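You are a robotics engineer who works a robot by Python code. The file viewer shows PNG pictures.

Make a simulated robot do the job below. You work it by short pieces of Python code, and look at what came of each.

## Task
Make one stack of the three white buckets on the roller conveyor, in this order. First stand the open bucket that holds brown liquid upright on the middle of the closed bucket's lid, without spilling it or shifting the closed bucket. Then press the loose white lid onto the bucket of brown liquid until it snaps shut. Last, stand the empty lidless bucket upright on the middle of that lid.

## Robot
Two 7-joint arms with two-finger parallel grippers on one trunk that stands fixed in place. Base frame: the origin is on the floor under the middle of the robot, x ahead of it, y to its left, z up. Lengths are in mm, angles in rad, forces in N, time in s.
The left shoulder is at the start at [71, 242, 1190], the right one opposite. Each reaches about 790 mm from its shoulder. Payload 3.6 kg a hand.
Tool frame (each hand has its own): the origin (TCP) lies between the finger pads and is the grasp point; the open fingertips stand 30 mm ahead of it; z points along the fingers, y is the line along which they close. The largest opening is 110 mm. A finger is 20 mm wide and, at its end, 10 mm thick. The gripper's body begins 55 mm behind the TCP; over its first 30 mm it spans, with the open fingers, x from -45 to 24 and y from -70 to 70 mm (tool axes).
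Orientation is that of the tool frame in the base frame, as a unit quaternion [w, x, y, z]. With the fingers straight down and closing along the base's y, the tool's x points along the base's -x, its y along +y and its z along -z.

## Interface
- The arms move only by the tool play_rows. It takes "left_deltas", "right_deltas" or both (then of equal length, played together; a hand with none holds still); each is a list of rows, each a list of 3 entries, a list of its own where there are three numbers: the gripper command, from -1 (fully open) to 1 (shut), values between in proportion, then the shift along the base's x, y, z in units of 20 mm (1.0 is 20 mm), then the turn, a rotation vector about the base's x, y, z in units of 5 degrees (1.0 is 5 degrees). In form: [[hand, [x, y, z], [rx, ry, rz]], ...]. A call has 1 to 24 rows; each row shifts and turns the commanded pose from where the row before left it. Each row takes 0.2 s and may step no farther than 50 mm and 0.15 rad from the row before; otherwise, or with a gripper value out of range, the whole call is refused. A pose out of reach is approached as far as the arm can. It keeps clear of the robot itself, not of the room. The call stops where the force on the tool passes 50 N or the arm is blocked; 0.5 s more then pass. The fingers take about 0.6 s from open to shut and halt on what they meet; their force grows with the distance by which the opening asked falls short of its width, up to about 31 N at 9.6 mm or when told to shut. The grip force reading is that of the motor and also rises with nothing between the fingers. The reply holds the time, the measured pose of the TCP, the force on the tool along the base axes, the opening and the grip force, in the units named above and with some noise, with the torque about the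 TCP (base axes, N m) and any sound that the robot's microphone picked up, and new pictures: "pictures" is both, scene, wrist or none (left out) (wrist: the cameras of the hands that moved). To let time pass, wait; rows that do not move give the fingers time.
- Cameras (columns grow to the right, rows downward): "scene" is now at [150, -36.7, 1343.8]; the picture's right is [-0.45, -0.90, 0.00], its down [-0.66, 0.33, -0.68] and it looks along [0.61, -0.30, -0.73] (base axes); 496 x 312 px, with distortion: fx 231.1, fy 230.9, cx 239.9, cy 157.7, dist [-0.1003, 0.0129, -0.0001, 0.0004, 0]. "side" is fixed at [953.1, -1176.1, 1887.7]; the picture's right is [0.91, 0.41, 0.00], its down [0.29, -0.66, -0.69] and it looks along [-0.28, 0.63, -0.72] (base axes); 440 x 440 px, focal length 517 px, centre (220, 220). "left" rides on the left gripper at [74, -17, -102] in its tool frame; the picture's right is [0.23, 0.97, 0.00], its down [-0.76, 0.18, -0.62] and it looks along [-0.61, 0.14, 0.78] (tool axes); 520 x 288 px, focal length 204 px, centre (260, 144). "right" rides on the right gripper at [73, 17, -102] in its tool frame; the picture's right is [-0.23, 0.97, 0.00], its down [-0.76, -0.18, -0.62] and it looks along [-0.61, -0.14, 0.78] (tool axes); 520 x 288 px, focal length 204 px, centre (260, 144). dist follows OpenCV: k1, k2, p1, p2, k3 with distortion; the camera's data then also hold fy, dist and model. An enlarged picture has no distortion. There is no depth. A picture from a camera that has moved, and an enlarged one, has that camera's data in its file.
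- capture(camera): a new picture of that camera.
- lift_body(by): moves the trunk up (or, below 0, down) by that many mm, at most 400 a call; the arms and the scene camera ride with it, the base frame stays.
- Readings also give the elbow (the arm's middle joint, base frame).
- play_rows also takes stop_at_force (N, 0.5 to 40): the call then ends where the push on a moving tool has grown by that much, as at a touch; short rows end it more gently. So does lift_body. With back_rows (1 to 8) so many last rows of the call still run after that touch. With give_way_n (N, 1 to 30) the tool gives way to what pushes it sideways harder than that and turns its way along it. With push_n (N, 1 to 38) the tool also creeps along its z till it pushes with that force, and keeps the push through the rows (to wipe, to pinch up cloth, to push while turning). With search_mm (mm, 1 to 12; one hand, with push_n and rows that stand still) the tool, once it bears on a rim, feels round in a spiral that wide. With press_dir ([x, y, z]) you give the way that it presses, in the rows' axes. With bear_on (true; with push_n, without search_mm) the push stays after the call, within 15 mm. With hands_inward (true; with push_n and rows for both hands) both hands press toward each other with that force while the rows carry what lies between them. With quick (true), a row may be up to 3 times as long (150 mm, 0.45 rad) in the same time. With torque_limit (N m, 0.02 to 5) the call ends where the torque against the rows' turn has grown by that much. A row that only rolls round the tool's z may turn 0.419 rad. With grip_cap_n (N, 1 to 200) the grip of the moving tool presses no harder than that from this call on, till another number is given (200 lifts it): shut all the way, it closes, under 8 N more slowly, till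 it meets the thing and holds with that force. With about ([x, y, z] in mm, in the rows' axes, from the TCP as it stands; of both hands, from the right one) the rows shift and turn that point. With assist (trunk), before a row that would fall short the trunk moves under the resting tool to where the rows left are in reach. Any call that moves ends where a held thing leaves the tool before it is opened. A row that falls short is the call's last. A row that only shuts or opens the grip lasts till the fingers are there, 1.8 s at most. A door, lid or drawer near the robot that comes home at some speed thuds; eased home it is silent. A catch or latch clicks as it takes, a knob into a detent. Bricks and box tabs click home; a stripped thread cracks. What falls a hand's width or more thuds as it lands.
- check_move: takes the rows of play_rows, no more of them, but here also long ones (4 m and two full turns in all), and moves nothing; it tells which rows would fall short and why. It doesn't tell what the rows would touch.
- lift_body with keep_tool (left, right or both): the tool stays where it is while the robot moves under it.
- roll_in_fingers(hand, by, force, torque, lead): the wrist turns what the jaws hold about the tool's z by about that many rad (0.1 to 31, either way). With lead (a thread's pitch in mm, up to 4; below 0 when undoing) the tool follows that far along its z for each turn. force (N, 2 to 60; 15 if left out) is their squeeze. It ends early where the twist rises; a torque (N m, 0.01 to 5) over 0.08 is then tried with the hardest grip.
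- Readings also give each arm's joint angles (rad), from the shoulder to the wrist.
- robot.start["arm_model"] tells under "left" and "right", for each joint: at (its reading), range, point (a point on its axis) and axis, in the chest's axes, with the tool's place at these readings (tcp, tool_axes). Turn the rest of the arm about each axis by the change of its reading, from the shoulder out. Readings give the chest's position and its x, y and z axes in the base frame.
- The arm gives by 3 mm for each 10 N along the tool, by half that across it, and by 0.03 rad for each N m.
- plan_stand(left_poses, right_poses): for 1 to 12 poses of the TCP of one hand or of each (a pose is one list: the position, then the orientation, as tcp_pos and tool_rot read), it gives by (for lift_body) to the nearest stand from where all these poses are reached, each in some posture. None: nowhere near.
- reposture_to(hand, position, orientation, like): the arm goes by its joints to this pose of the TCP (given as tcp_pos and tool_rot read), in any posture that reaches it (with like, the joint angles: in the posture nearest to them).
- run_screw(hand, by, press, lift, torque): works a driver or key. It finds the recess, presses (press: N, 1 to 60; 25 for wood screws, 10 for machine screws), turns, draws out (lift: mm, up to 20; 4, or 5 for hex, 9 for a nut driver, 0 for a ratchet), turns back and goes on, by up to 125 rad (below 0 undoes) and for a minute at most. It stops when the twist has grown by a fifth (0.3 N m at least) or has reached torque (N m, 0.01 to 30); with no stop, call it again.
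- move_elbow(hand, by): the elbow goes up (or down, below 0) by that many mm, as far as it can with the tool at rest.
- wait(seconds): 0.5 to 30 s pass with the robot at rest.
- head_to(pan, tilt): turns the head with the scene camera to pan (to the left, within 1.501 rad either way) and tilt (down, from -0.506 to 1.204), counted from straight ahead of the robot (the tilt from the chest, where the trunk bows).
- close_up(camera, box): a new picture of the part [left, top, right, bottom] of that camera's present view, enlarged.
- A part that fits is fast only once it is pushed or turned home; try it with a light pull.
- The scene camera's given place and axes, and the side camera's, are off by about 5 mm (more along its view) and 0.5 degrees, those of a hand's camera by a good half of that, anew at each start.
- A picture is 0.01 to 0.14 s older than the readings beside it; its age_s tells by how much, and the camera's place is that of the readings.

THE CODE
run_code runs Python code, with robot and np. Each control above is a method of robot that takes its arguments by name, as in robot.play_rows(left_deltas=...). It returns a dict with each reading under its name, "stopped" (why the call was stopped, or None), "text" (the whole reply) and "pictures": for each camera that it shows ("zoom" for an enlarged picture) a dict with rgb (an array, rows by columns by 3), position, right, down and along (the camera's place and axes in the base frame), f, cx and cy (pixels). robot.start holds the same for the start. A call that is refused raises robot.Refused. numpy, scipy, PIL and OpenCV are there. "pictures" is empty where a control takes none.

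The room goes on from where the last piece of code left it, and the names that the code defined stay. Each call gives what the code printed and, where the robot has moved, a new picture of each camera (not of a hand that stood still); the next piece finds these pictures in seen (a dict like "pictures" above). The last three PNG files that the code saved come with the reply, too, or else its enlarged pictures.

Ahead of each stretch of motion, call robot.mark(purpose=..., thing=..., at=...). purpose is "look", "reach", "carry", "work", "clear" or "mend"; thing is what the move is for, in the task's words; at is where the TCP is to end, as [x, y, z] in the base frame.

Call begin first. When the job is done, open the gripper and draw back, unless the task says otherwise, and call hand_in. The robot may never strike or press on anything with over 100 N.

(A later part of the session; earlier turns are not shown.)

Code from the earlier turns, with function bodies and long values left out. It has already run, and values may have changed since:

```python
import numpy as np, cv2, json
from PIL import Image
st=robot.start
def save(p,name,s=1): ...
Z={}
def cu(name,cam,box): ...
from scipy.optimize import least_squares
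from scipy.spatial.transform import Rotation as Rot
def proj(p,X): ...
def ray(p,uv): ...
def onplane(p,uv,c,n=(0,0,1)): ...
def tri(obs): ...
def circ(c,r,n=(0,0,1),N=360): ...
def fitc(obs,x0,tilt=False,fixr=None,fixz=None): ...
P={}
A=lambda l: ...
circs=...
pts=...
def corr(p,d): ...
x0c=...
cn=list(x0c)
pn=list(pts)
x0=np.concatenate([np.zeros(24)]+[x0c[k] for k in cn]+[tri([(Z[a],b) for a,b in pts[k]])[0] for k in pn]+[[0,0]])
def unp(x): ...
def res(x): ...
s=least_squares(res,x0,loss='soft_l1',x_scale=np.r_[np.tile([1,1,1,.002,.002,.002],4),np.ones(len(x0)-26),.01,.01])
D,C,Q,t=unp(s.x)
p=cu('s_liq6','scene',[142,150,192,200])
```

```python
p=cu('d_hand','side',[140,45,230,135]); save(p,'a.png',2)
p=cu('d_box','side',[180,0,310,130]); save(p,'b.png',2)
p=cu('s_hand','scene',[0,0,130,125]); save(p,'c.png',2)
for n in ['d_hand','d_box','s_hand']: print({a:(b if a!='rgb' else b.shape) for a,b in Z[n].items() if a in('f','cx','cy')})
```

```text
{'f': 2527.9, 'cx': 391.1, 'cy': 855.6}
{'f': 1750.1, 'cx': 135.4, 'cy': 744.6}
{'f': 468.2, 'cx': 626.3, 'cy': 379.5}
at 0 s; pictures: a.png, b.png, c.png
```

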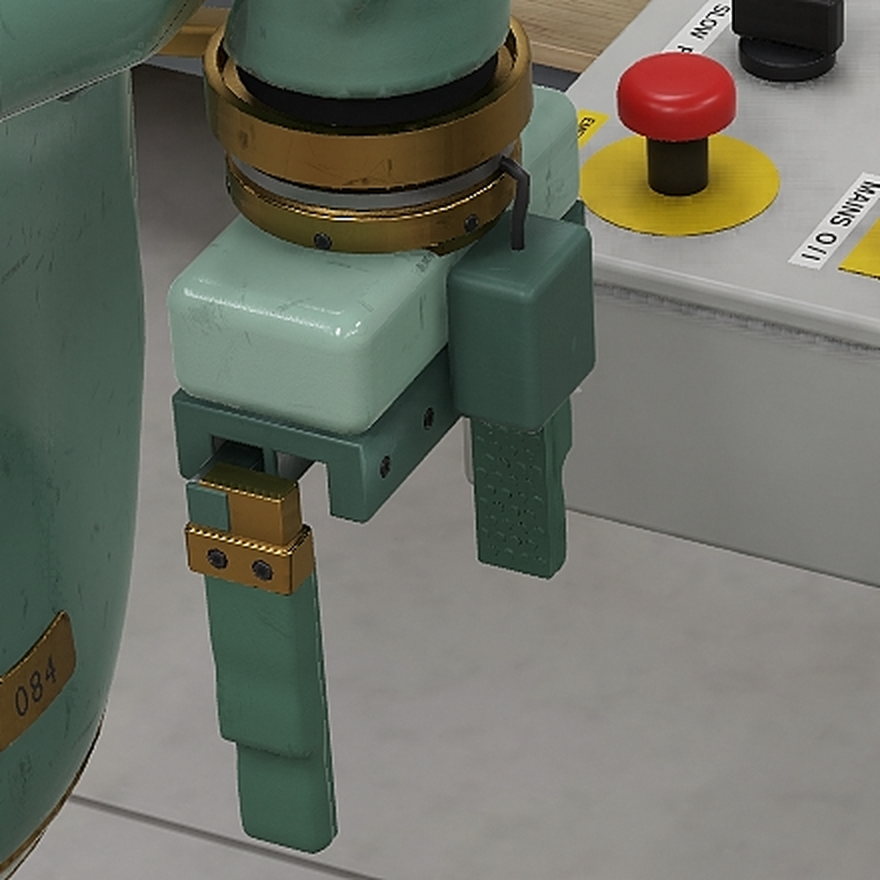

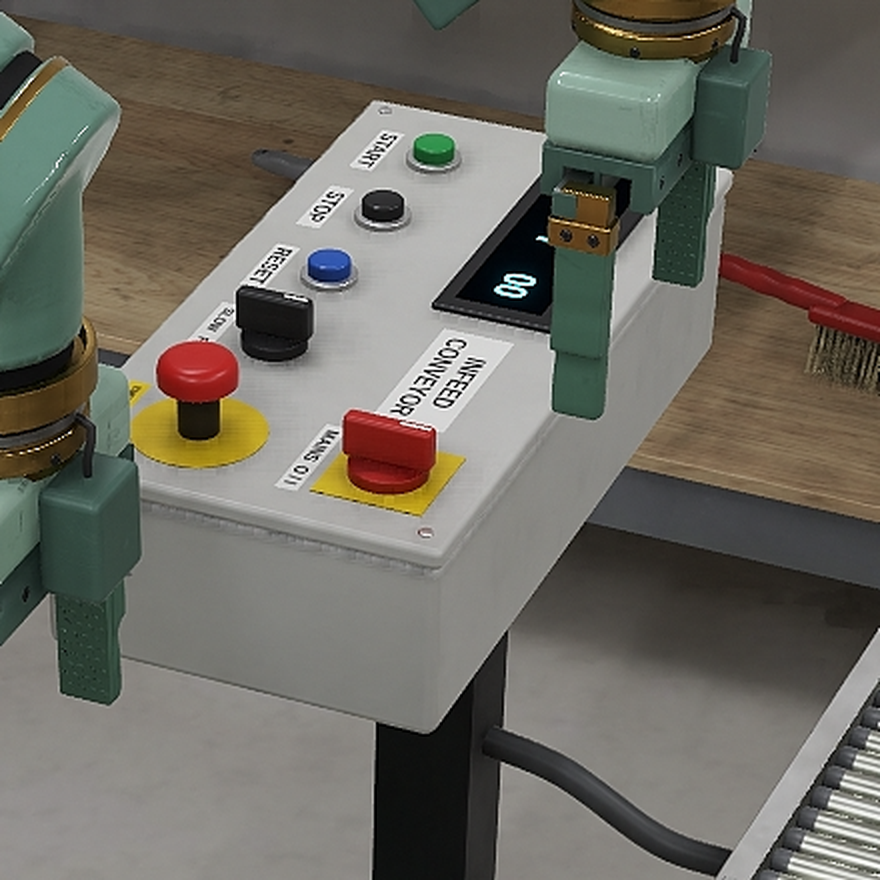

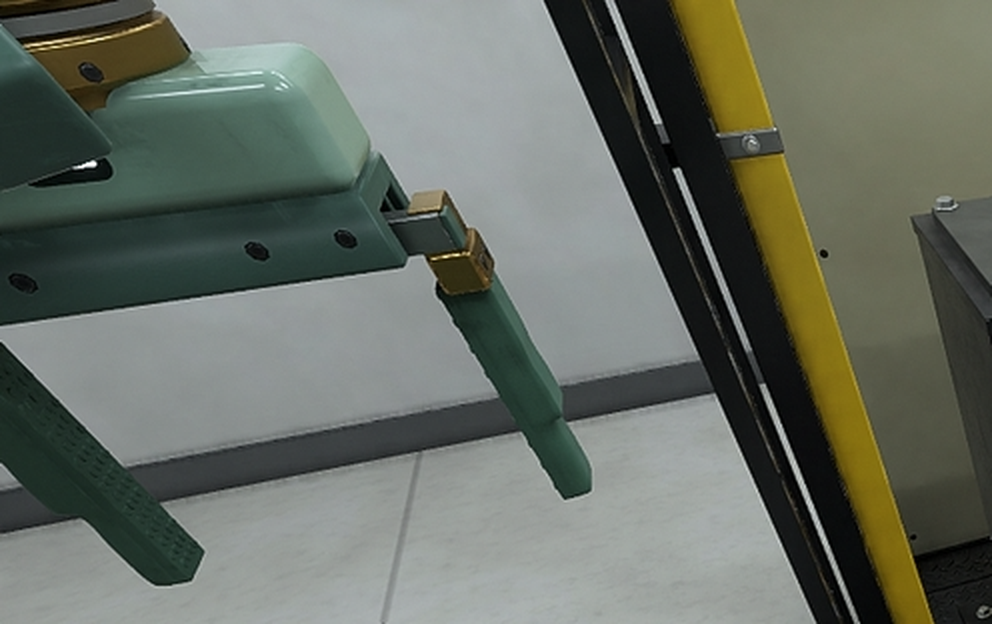

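```python
p=cu('s_box','scene',[0,245,100,312]); save(p,'a.png',2)
CZ=lambda k:corr(Z[k],D[k[0]])
print('lug liq +y',tri([(CZ('s_liq'),A([272,378])),(CZ('l_lid'),A([185,253])),(CZ('r_liq'),A([768,210]))]))
print('lug liq -y',tri([(CZ('d_liq'),A([388,568])),(CZ('r_liq'),A([277,462]))]))
print('lug em -x',tri([(CZ('d_em'),A([150,167])),(CZ('r_em'),A([430,146]))]))
def quat(R):
    q=Rot.from_matrix(R).as_quat();return [float(q[3]),float(q[0]),float(q[1]),float(q[2])]
def q2R(q): return Rot.from_quat([q[1],q[2],q[3],q[0]]).as_matrix()
Rdown=np.diag([-1.,1,-1])
def Rz(a):return Rot.from_euler('z',a,degrees=True).as_matrix()
def Ry(a):return Rot.from_euler('y',a,degrees=True).as_matrix()
def Rx(a):return Rot.from_euler('x',a,degrees=True).as_matrix()
def pose(p,R):return [float(v) for v in p]+quat(R)
r=robot.plan_stand(right_poses=[pose([523,-100,860],Rz(90)@Rdown),pose([523,-100,1070],Rz(90)@Rdown),pose([518,-328,1045],Rz(90)@Rdown)])
print(r)
for ang in (90,110,135):
  for sl in (0,20):
    c=np.array([621,-328,1090])+110*np.array([np.cos(np.radians(ang)),np.sin(np.radians(ang)),0])
    R=Rz(ang-180)@Ry(-sl)@Rdown
    print(ang,sl,R[:,2],robot.plan_stand(left_poses=[pose(c,R)])['text'])
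```

```text
lug liq +y (array([585.489,   9.696, 862.911]), [0.6, 1.1, 0.9])
lug liq -y (array([ 664.335, -207.145,  860.564]), [2.1, 2.1])
lug em -x (array([ 516.119, -594.338,  860.301]), [0.4, 0.4])
{'stopped': None, 'text': 'by: -100.0', 'by': -100.0, 'pictures': {}}
90 0 [ 0.  0. -1.] by: None
90 20 [ 0.    -0.342 -0.94 ] by: None
110 0 [ 0.  0. -1.] by: None
110 20 [ 0.117 -0.321 -0.94 ] by: None
135 0 [ 0.  0. -1.] by: None
135 20 [ 0.242 -0.242 -0.94 ] by: None
at 0 s; pictures: scene, side, a.png
```

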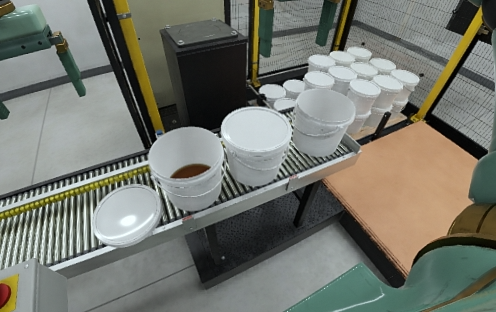

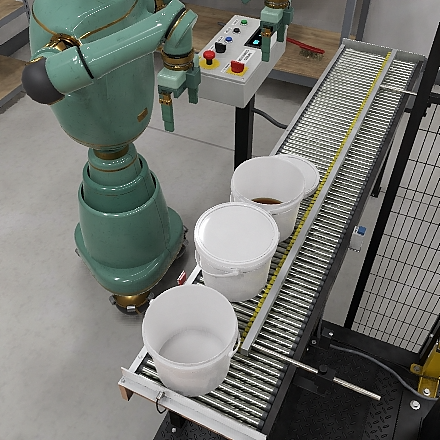

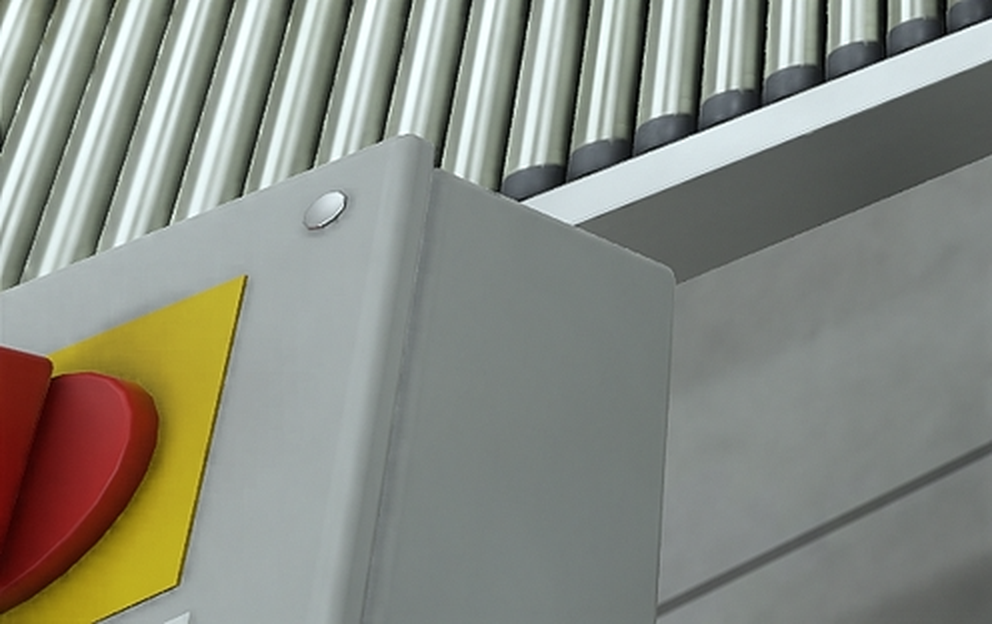

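```python
X,e=tri([(CZ('s_box'),A([325,210])),(CZ('d_box'),A([426,532]))]);print('screw',X,e)
print('bottom corner',tri([(CZ('s_box'),A([673,272])),(CZ('d_box'),A([432,733]))]))
print('top corners',onplane(CZ('d_box'),A([(440,558),(374,100),(732,172),(140,487),(130,365)]),X[2]))
print('rail outer edge',onplane(CZ('l_lid'),A([(680,92),(1035,208)]),699),onplane(CZ('r_cl'),A([(0,112),(470,8)]),699))
print('rail inner edge',onplane(CZ('l_lid'),A([(720,152),(1035,252)]),699))
print('yellow',tri([(CZ('l_lid'),A([145,515]))]*1+[(CZ('l_liq'),A([753,468]))]) if 0 else onplane(CZ('l_lid'),A([(145,515),(375,565)]),750))
def frame(zdir,ydir):
    z=np.array(zdir,float);z/=np.linalg.norm(z);y=np.array(ydir,float);y-=z*(y@z);y/=np.linalg.norm(y);return np.c_[np.cross(y,z),y,z]
def u(a):return np.array([np.cos(np.radians(a)),np.sin(np.radians(a)),0])
ez=np.array([0,0,1.])
for cen in ([620,129,704],[621,-328,1058],[620,129,1090]):
  cen=np.array(cen,float)
  for ar in (225,240,255,270):
    R=frame(-ez,u(ar-90)); tip=cen+115*u(ar)
    pr=pose(tip-30*R[:,2],R)
    out=[robot.plan_stand(right_poses=[pr])['by']]
    for sl in (30,45,60):
        al=ar-180
        z=-ez*np.cos(np.radians(sl))+u(al-90)*np.sin(np.radians(sl))
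        RL=frame(z,u(al)); tipl=cen+118*u(al)+ez*7
        out.append(robot.plan_stand(left_poses=[pose(tipl-30*z,RL)])['by'])
    print(cen,ar,out)
```

```text
screw [398.149 250.102 960.959] [0.6, 0.6]
bottom corner (array([408.315, 241.223, 851.989]), [0.1, 0.1])
top corners [[413.355 230.256 960.959]
 [191.703 668.821 960.959]
 [411.237 668.723 960.959]
 [252.131 229.472 960.959]
 [195.123 335.85  960.959]]
rail outer edge [[520.309 179.469 699.   ]
 [527.043 349.649 699.   ]] [[ 495.568 -605.979  699.   ]
 [ 504.899 -326.494  699.   ]]
rail inner edge [[537.876 203.554 699.   ]
 [543.747 358.655 699.   ]]
yellow [[740.558 -26.23  750.   ]
 [741.756  86.07  750.   ]]
[620. 129. 704.] 225 [-200.0, -200.0, -200.0, -200.0]
[620. 129. 704.] 240 [-300.0, -200.0, -200.0, -200.0]
[620. 129. 704.] 255 [-300.0, -100.0, -100.0, -100.0]
[620. 129. 704.] 270 [-300.0, -100.0, -100.0, -100.0]
[ 621. -328. 1058.] 225 [0.0, None, None, None]
[ 621. -328. 1058.] 240 [-100.0, None, None, -100.0]
[ 621. -328. 1058.] 255 [-100.0, None, None, -100.0]
[ 621. -328. 1058.] 270 [None, None, None, None]
[ 620.  129. 1090.] 225 [None, -100.0, -100.0, -100.0]
[ 620.  129. 1090.] 240 [None, -100.0, 0.0, 0.0]
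[ 620.  129. 1090.] 255 [None, 0.0, 0.0, 0.0]
[ 620.  129. 1090.] 270 [None, 0.0, 0.0, 0.0]
at 0 s; pictures: scene, side
```

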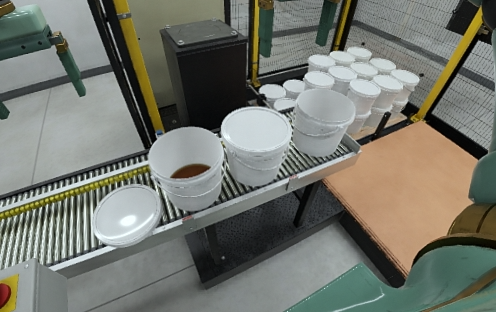

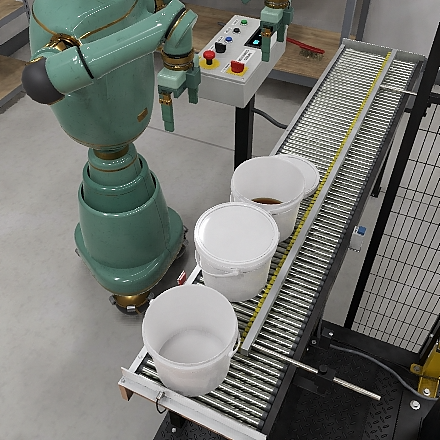

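```python
S=dict(st)
cmd={'right':[np.array(st['right_tcp_pos']),q2R(st['right_tool_rot'])],'left':[np.array(st['left_tcp_pos']),q2R(st['left_tool_rot'])]}
def g_of(w): return float(np.clip(1-2*w/110,-1,1))
def row(g,p0,R0,p1,R1):
    return [float(g),[float(v) for v in (np.array(p1)-p0)/20],[float(v) for v in np.degrees(Rot.from_matrix(R1@R0.T).as_rotvec())/5]]
def chk(wps,hand='right'):
    p,R=cmd[hand];rows=[]
    for p1,R1 in wps:
        rows.append(row(0,p,R,p1,R1));p,R=np.array(p1,float),R1
    return robot.check_move(**{hand+'_deltas':rows})
R1=Rz(90)@Rdown
r=chk([([523,-100,950],R1),([523,-100,860],R1),([523,-100,1070],R1),([518,-328,1070],R1),([518,-328,1042],R1)]);print(r)
R1b=Rz(-90)@Rdown
r=chk([([523,-100,950],R1b),([523,-100,860],R1b),([523,-100,1070],R1b),([518,-328,1070],R1b),([518,-328,1042],R1b)]);print(r['text'])
# handle of the liquid bucket: plane through lugs
L1=np.array([585.5,9.7,862]);L2=np.array([665,-208,862]);ax=(L2-L1)/np.linalg.norm(L2-L1);mid=(L1+L2)/2;out=np.cross(ax,ez)
hs=A([(340,447),(420,487),(500,500),(580,492),(660,455),(720,385)]);hr=A([(640,95),(540,72),(440,95),(350,155),(290,230)])
for a in (25,30,35,40):
    d=out*np.cos(np.radians(a))-ez*np.sin(np.radians(a));n=np.cross(ax,d)
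    print(a,np.linalg.norm(onplane(CZ('s_liq'),hs,mid,n)-mid,axis=1).round(0),np.linalg.norm(onplane(CZ('r_liq'),hr,mid,n)-mid,axis=1).round(0))
def oncyl(p,uv,c,r):
    o=[]
    for d in ray(p,uv):
        q=p['position'][:2]-np.array(c[:2]);a=d[:2]@d[:2];b=q@d[:2];cc=q@q-r*r
        tt=(-b-np.sqrt(max(b*b-a*cc,0)))/a;X=p['position']+tt*d;o.append([np.degrees(np.arctan2(X[1]-c[1],X[0]-c[0]))%360,X[2]])
    return np.array(o).round(1)
print('handle',oncyl(CZ('s_liq'),hs,C['liq'],106))
print('collar top/bottom',oncyl(CZ('s_liq6'),A([(660,413),(660,462)]),C['liq'],107.5),oncyl(CZ('s_liq6'),A([(660,357)]),C['liq'],103))
```

```text
{'stopped': None, 'text': 'every row is in reach', 'every row is in reach': '', 'pictures': {}}
every row is in reach
25 [119. 122. 124. 126. 126. 123.] [116. 119. 119. 118. 118.]
30 [118. 120. 122. 124. 125. 123.] [118. 121. 121. 119. 118.]
35 [117. 119. 121. 123. 126. 125.] [120. 124. 124. 122. 120.]
40 [117. 118. 120. 123. 127. 128.] [123. 128. 128. 125. 122.]
handle [[116.6 813.2]
 [139.5 809.4]
 [158.1 803.9]
 [176.5 798.1]
 [198.1 794.8]
 [222.9 796.8]]
collar top/bottom [[153.8 869.4]
 [152.  851.7]] [[154.9 882.8]]
at 0 s; pictures: scene, side
```

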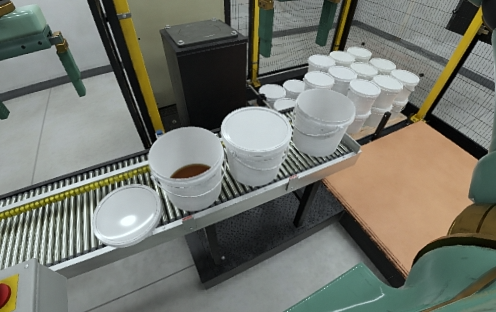

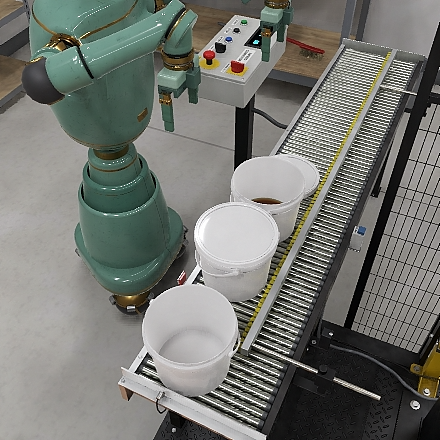

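```python
from scipy.interpolate import PchipInterpolator
from scipy.spatial.transform import Slerp
def upd(r,show=True,hand='right'):
    global S
    S={**S,**{k:v for k,v in r.items()}}
    if show:
        print('t',r.get('t'),'stopped',r.get('stopped'),'|',*[f"{k}={r.get(hand+'_'+k)}" for k in('tcp_pos','tool_rot','ft_force','wrist_torque','opening','finger_force')])
        ex=[l for l in r['text'].split('\n') if not l.startswith(('left_','right_','t:','chest','head','trunk'))]
        if ex: print('   ',ex)
    return r
def cur(hand='right'): return np.array(S[hand+'_tcp_pos'],float),q2R(S[hand+'_tool_rot'])
G={'right':-1.0,'left':-1.0}
def plan(wps,hand='right',v=40,w=0.12,g=None,nmin=2,start=None,ease=True,gspan=(0,1)):
    p0,R0=start if start is not None else cur(hand)
    Ps=[p0]+[np.array(a,float) for a,b in wps];Rs=[R0]
    for a,b in wps:Rs.append(Rs[-1] if b is None else b)
    seg=[max(np.linalg.norm(Ps[i+1]-Ps[i])/v,Rot.from_matrix(Rs[i+1]@Rs[i].T).magnitude()/w,1e-3) for i in range(len(wps))]
    T=np.r_[0,np.cumsum(seg)];f=PchipInterpolator(T,np.array(Ps));sl=Slerp(T,Rot.from_matrix(np.array(Rs)))
    n=max(nmin,int(np.ceil(T[-1]+(2 if ease else 0))))
    g0=G[hand];g1=g0 if g is None else g
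    while True:
        sp=np.ones(n)
        if ease: sp=np.minimum(1,np.minimum(np.arange(1,n+1),np.arange(n,0,-1))/3)
        ts=np.clip(np.r_[0,np.cumsum(sp)]/sp.sum()*T[-1],0,T[-1]);pp=f(ts);RR=sl(ts).as_matrix()
        rows=[row(g0+(g1-g0)*np.clip(((i+1)/n-gspan[0])/(gspan[1]-gspan[0]),0,1),pp[i],RR[i],pp[i+1],RR[i+1]) for i in range(n)]
        if all(np.linalg.norm(r[1])*20<49 and np.radians(np.linalg.norm(r[2])*5)<0.147 for r in rows):return rows
        n+=1
def play(rows,hand='right',show=True,**kw):
    for i in range(0,len(rows),24):
        r=robot.play_rows(**{hand+'_deltas':rows[i:i+24]},**kw);G[hand]=rows[i:i+24][-1][0];upd(r,show,hand)
        if r['stopped']:break
    return r
def go(wps,hand='right',v=40,w=0.12,g=None,nmin=2,ease=True,gspan=(0,1),**kw):
    return play(plan(wps,hand,v,w,g,nmin,ease=ease,gspan=gspan),hand,**kw)
def chk(wps,hand='right'):
    p,R=cur(hand);rows=[]
    for p1,R1 in wps:
        rows.append(row(G[hand],p,R,p1,R1));p,R=np.array(p1,float),R1
    return robot.check_move(**{hand+'_deltas':rows})['text']
Rg=Ry(-3.5)@Rz(90)@Rdown
print(Rg)
pg=np.array([625.8-101.5,-99.7,853])
pre=pg-Rg[:,2]*95
rows=plan([(pre+[-8,-25,70],Rg),(pre,Rg)],g=g_of(44),v=45,w=0.14)
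print(len(rows),robot.check_move(right_deltas=rows)['text'])
robot.mark(purpose='reach',thing='open bucket that holds brown liquid',at=[float(v) for v in pg])
r=play(rows);print(r['text'])
```

```text
[[-0.    -0.998  0.061]
 [-1.     0.     0.   ]
 [-0.    -0.061 -0.998]]
15 every row is in reach
t 4.2 stopped None | tcp_pos=[517.6, -100.9, 948.7] tool_rot=[-0.02, 0.708, -0.706, 0.019] ft_force=[-0.1, 0.4, 0.0] wrist_torque=[0.01, -0.03, 0.01] opening=43.6 finger_force=0.0
    ["right joints allow a turn about the tool's z of: [2.967, -3.491]"]
t: 4.2
left_tcp_pos: [538.4, 114.3, 1189.0]
left_tool_rot: [0.0, 0.0, 1.0, 0.001]
left_ft_force: [-1.1, 0.4, 0.4]
left_wrist_torque: [0.02, 0.01, -0.02]
left_opening: 109.9
left_finger_force: 0.2
left_joint angles: [2.108, 0.353, -1.592, 1.257, 2.698, -2.248, 1.742]
left_elbow: [349.0, 321.0, 1305.2]
right_tcp_pos: [517.6, -100.9, 948.7]
right_tool_rot: [-0.02, 0.708, -0.706, 0.019]
right_ft_force: [-0.1, 0.4, 0.0]
right_wrist_torque: [0.01, -0.03, 0.01]
right_opening: 43.6
right_finger_force: 0.0
right_joint angles: [1.356, 0.412, -1.237, 1.592, 1.934, -2.14, 0.255]
right_elbow: [353.6, -341.5, 1096.7]
right joints allow a turn about the tool's z of: [2.967, -3.491]
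trunk travel left (down, up): [-306.0, 457.0]
chest position: [50.8, 0.2, 1192.9]
chest axes: [[0.9898, 0.0, -0.1422], [0.0, 1.0, 0.0001], [0.1422, -0.0001, 0.9898]]
head pan, tilt: [-0.463, 0.824]
at 4 s; pictures: scene, right, side
```

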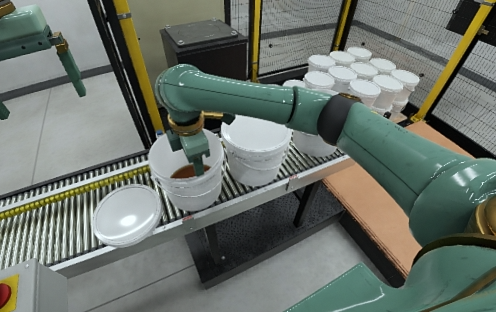

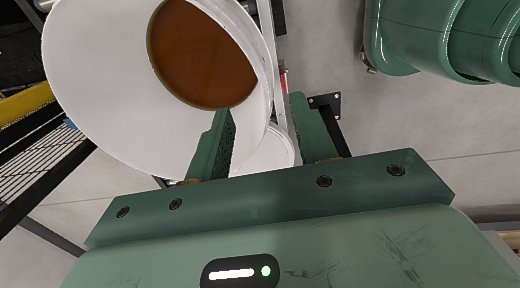

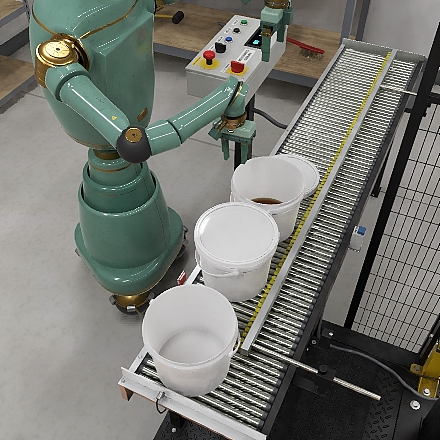

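```python
from scipy.ndimage import map_coordinates, gaussian_filter1d
def overlay(p,curves,name,s=2,pts=None):
    im=cv2.resize(np.asarray(p['rgb']).astype(np.uint8),None,fx=s,fy=s,interpolation=cv2.INTER_CUBIC)
    cols=[(255,0,0),(0,200,0),(0,80,255),(255,0,255),(255,160,0),(0,220,220)]
    for i,X in enumerate(curves):
        X=np.atleast_2d(X);ok=(X-p['position'])@p['along']>5
        for a,b in proj(p,X[ok]):
            if abs(a)<5e3 and abs(b)<5e3: cv2.circle(im,(int(round(a*s-.5)),int(round(b*s-.5))),1,cols[i%6],-1)
    if pts is not None:
        for a,b in pts: cv2.circle(im,(int(round(a*s-.5)),int(round(b*s-.5))),2,(0,0,0),-1)
    Image.fromarray(im).save(name)
def tips(hand='right'):
    p,R=cur(hand);w=S[hand+'_opening']/2
    return np.array([p+R@[x,sg*(w+y),30] for sg in(1,-1) for x in np.linspace(-10,10,5) for y in(0,10)])
pr=seen['right'];Z['r_pre']=pr
overlay(pr,[circ(C['liq'][:3],103,N=180),tips()],'a.png')
p=cu('s_pre','scene',[140,100,235,215]);overlay(CZ('s_pre'),[circ(C['liq'][:3],103,N=90),tips()],'b.png')
p=cu('d_pre','side',[205,110,315,220]);overlay(CZ('d_pre'),[circ(C['liq'][:3],103,N=90),tips()],'c.png')
```

```text
at 4 s; pictures: a.png, b.png, c.png
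```

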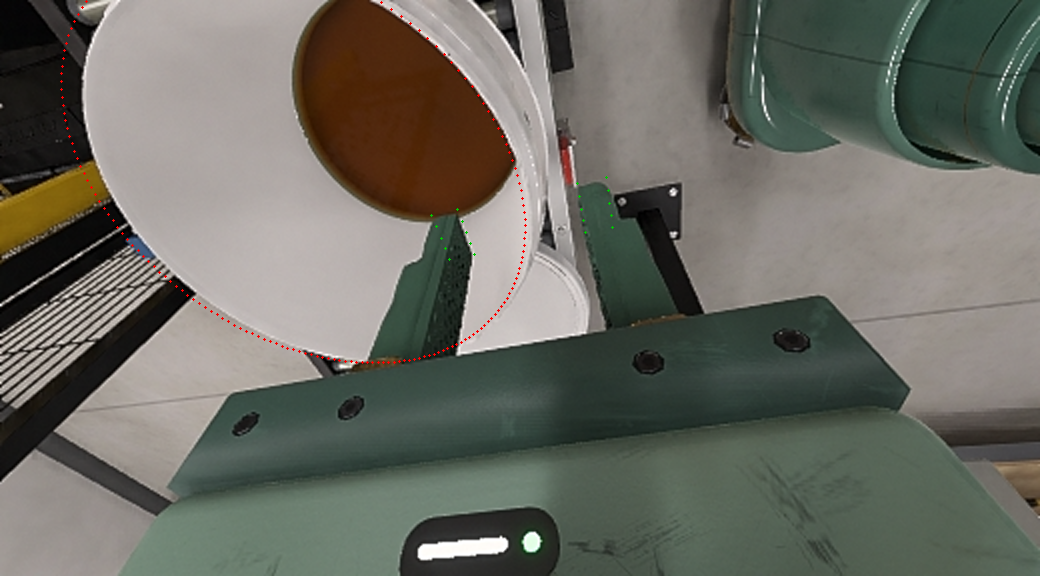

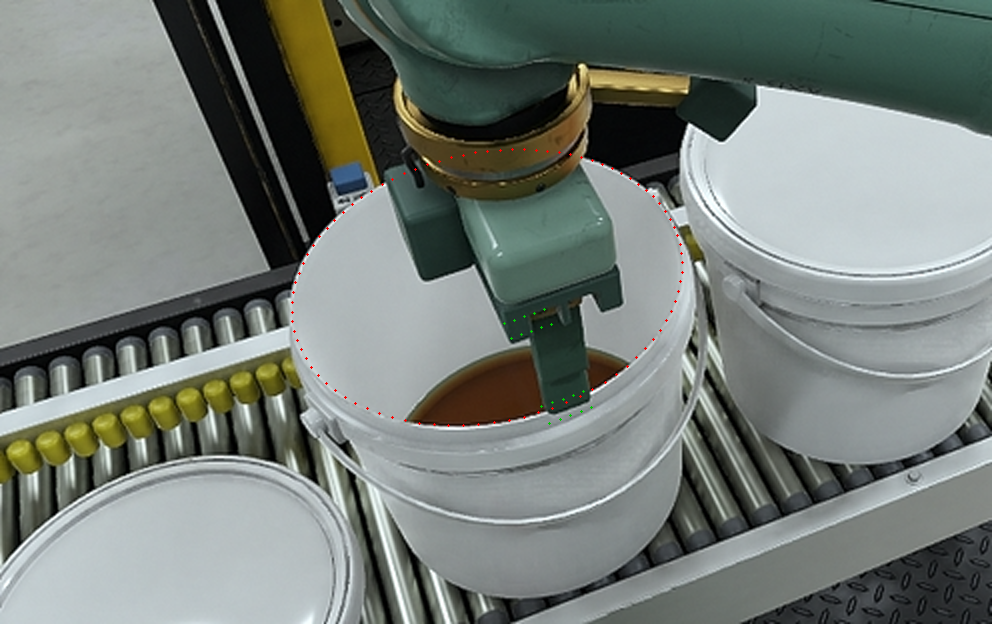

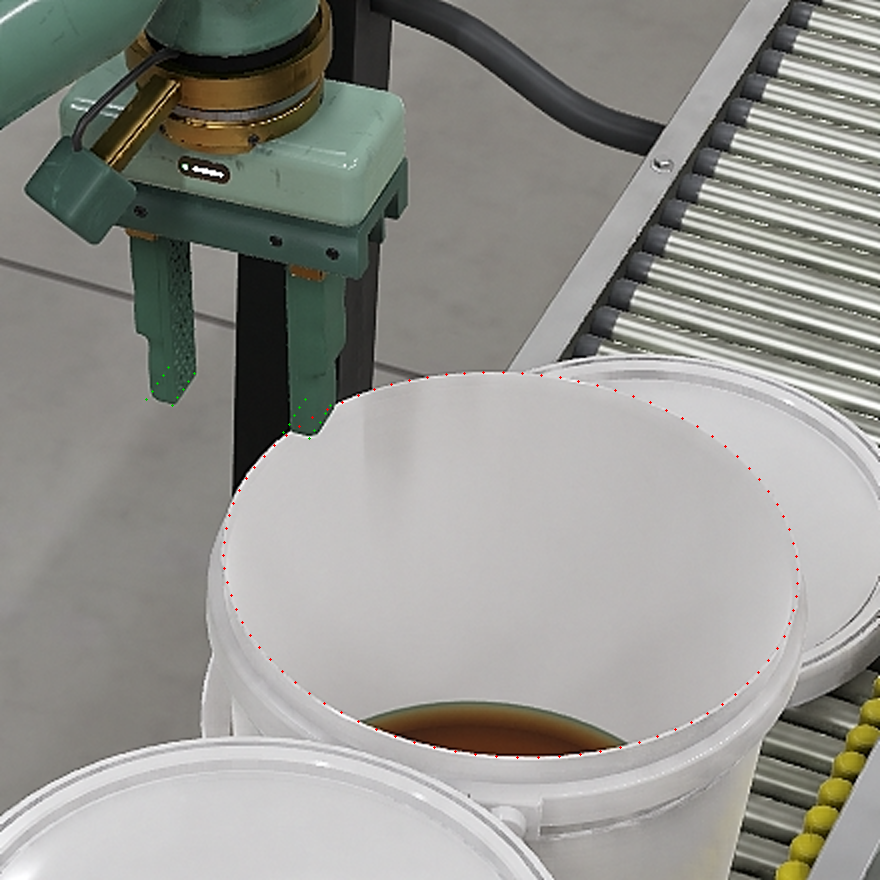

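```python
ST={}
def cu(name,cam,box):
    r=robot.close_up(camera=cam,box=box); p=r['pictures']['zoom']; Z[name]=p; ST[name]={k:v for k,v in S.items() if k not in('pictures','text')}; return p
for k in Z: ST.setdefault(k,{a:b for a,b in (S if k.endswith('pre') else st).items() if a not in('pictures','text')})
cu('r_pre2','right',[20,0,350,190]);cu('r_pretip','right',[195,80,330,150]);cu('d_pretip','side',[215,135,255,175]);cu('s_pretip','scene',[175,150,225,185])
robot.mark(purpose='reach',thing='open bucket that holds brown liquid',at=[523.0,-100.0,852.0])
go([([523,-100,852],Rg)],v=28,g=g_of(30))
play([[g_of(18),[0,0,0],[0,0,0]],[1,[0,0,0],[0,0,0]],[1,[0,0,0],[0,0,0]]])
cu('r_grip','right',[150,20,400,170]);save(Z['r_grip'],'a.png',2)
cu('s_grip','scene',[140,120,235,215]);save(Z['s_grip'],'b.png',2)
```

```text
t 6.0 stopped None | tcp_pos=[523.9, -100.3, 852.3] tool_rot=[0.022, -0.704, 0.709, -0.024] ft_force=[-0.4, 0.5, -0.2] wrist_torque=[0.01, 0.04, 0.01] opening=30.0 finger_force=0.0
    ["right joints allow a turn about the tool's z of: [2.967, -2.967]"]
t 7.2 stopped None | tcp_pos=[524.3, -97.5, 852.9] tool_rot=[-0.023, 0.707, -0.706, 0.024] ft_force=[1.3, 1.4, 1.5] wrist_torque=[-0.03, -0.05, 0.06] opening=10.8 finger_force=30.8
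    ["right joints allow a turn about the tool's z of: [2.967, -2.967]"]
at 7 s; pictures: scene, right, side, a.png, b.png
```

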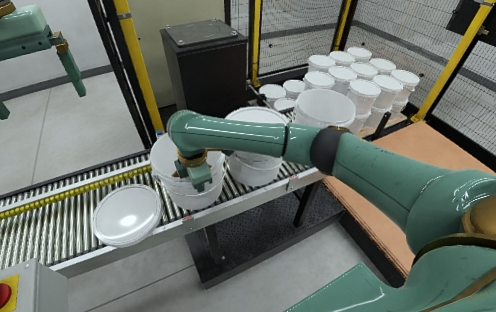

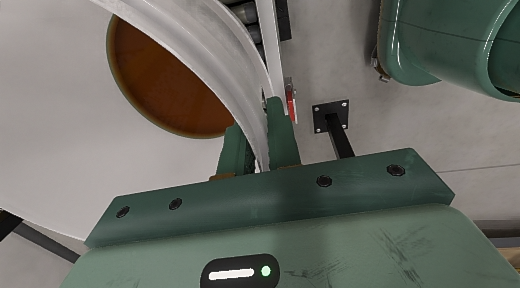

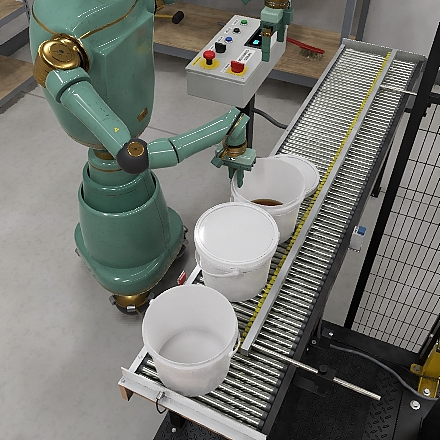

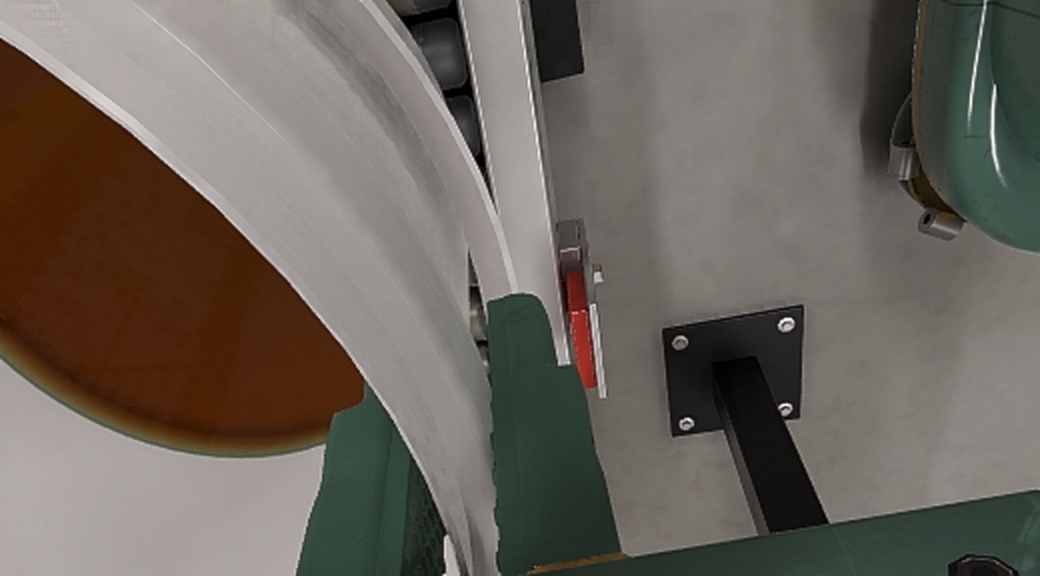

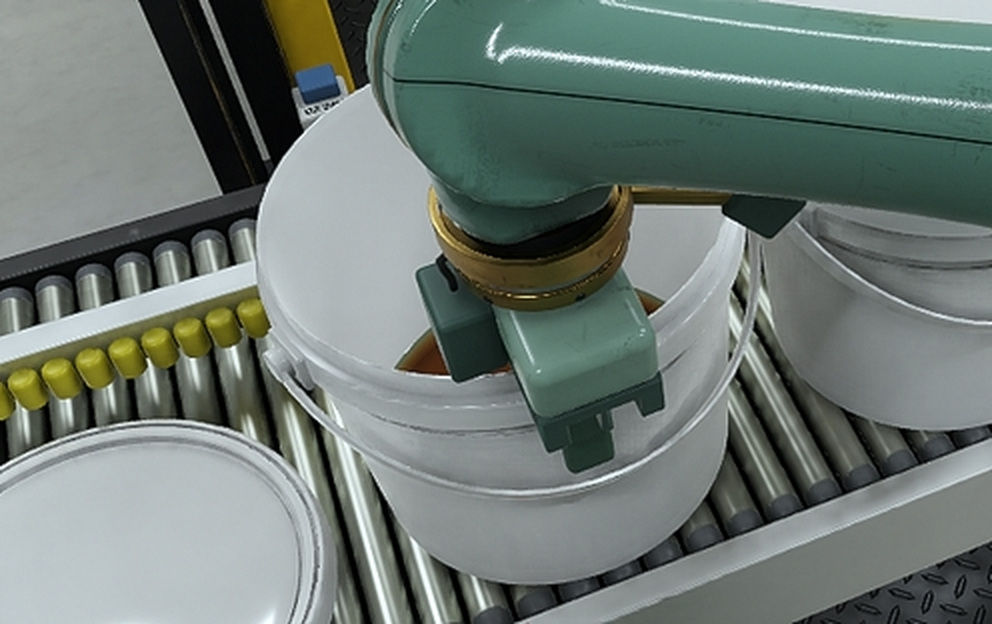

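```python
cu('d_grip','side',[222,145,327,250]);cu('l_grip','left',[60,0,240,110])
robot.mark(purpose='carry',thing='open bucket that holds brown liquid',at=[515.0,-328.0,1036.0])
p0,R0=cur()
go([(p0+[-1,4,8],R0),(p0+[-4,14,22],Ry(-1)@R0),(p0+[-6,18,50],Ry(-1.5)@R0)],v=10)
cu('d_up','side',[222,135,327,250]);save(Z['d_up'],'a.png',2)
cu('r_up','right',[150,20,400,170]);save(Z['r_up'],'b.png',2)
cu('l_up','left',[60,0,240,110]);save(Z['l_up'],'c.png',2)
```

```text
t 9.3 stopped None | tcp_pos=[518.8, -81.5, 902.0] tool_rot=[-0.03, 0.707, -0.706, 0.03] ft_force=[0.3, 0.3, -8.2] wrist_torque=[0.05, 0.75, -0.07] opening=10.9 finger_force=31.4
    ["right joints allow a turn about the tool's z of: [2.793, -3.142]"]
at 9 s; pictures: scene, right, side, a.png, b.png, c.png
```

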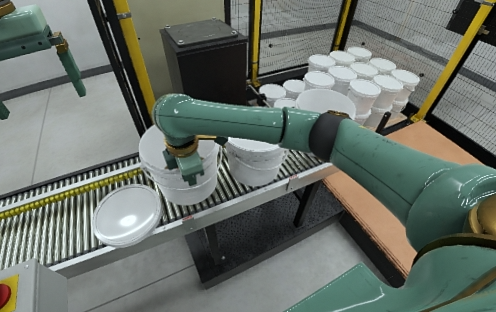

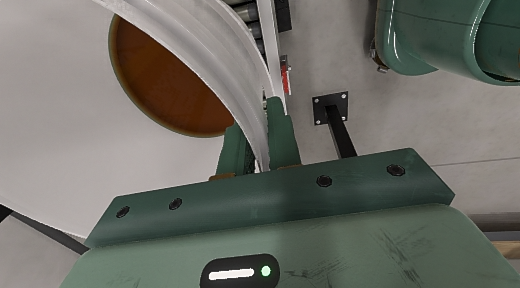

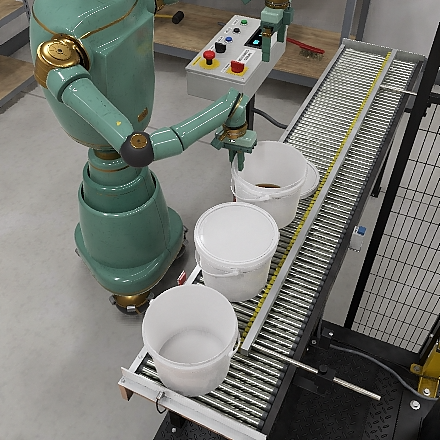

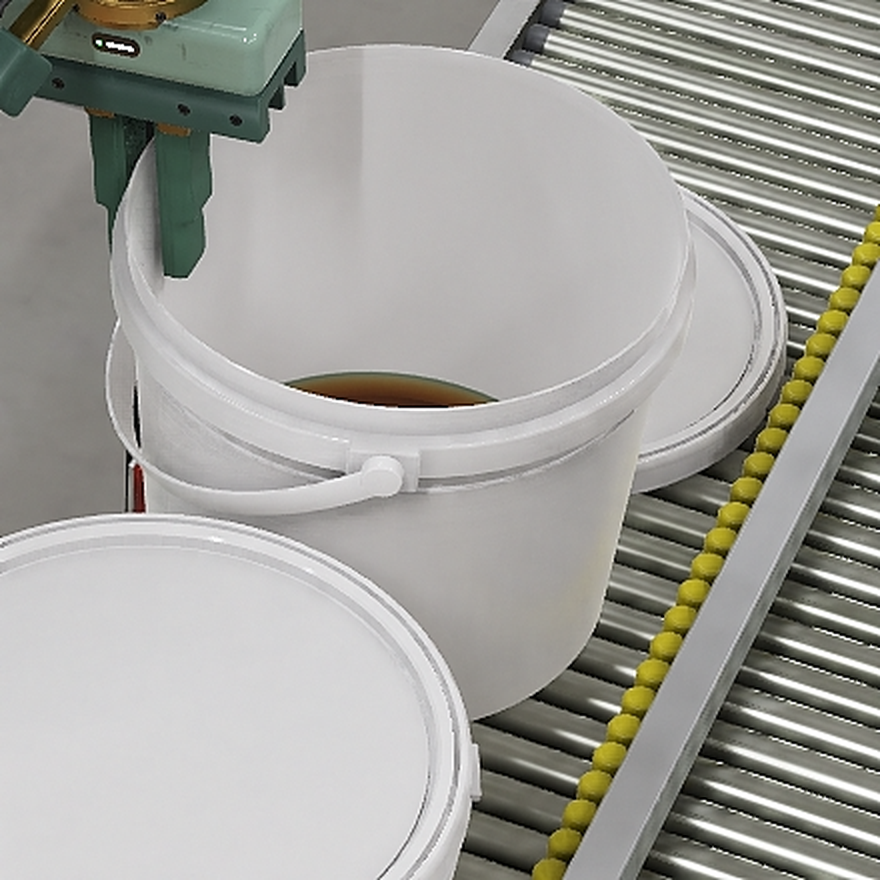

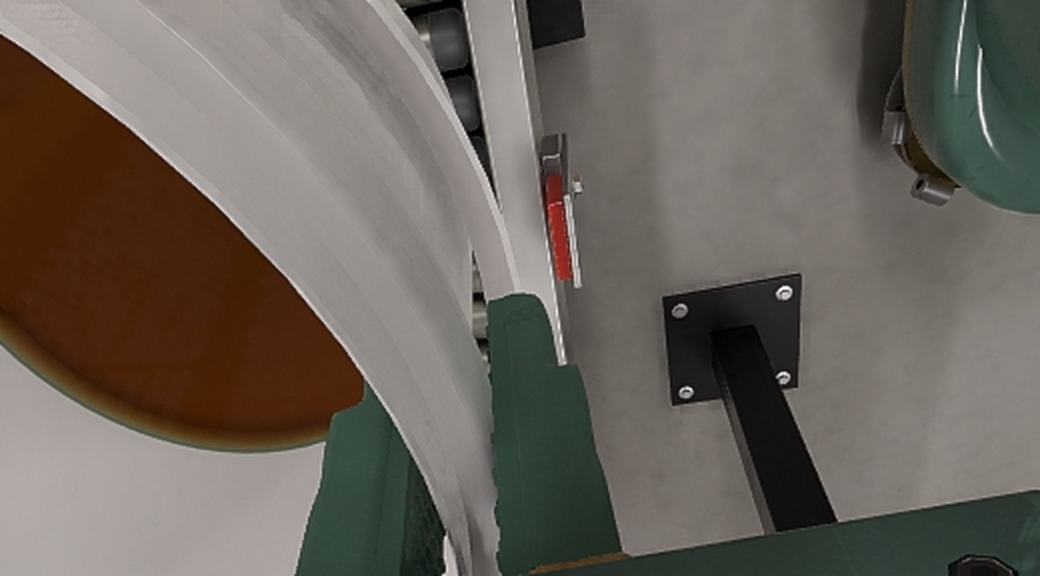

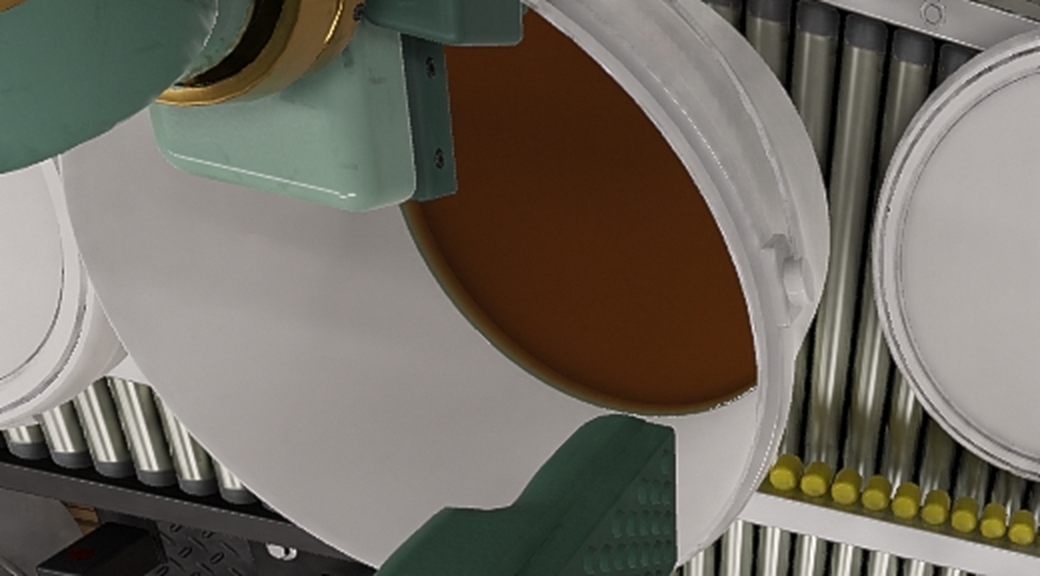

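```python
p0,R0=cur()
Rc=Ry(0.7)@R0
wps=[([516,-82,1030],Rc),([515,-110,1072],Rc),([514.3,-290,1072],Rc),([514.3,-325.5,1052],Rc)]
print(chk(wps))
go(wps,v=26)
cu('d_h1','side',[185,140,300,270]);save(Z['d_h1'],'a.png',2)
cu('s_h1','scene',[212,100,302,175]);save(Z['s_h1'],'b.png',2)
```

```text
every row is in reach
t 14.1 stopped None | tcp_pos=[513.7, -326.6, 1051.7] tool_rot=[0.027, -0.706, 0.707, -0.028] ft_force=[0.4, 0.2, -7.0] wrist_torque=[0.02, 0.86, -0.03] opening=11.2 finger_force=31.1
    ["right joints allow a turn about the tool's z of: [3.316, -3.316]"]
at 14 s; pictures: scene, right, side, a.png, b.png
```

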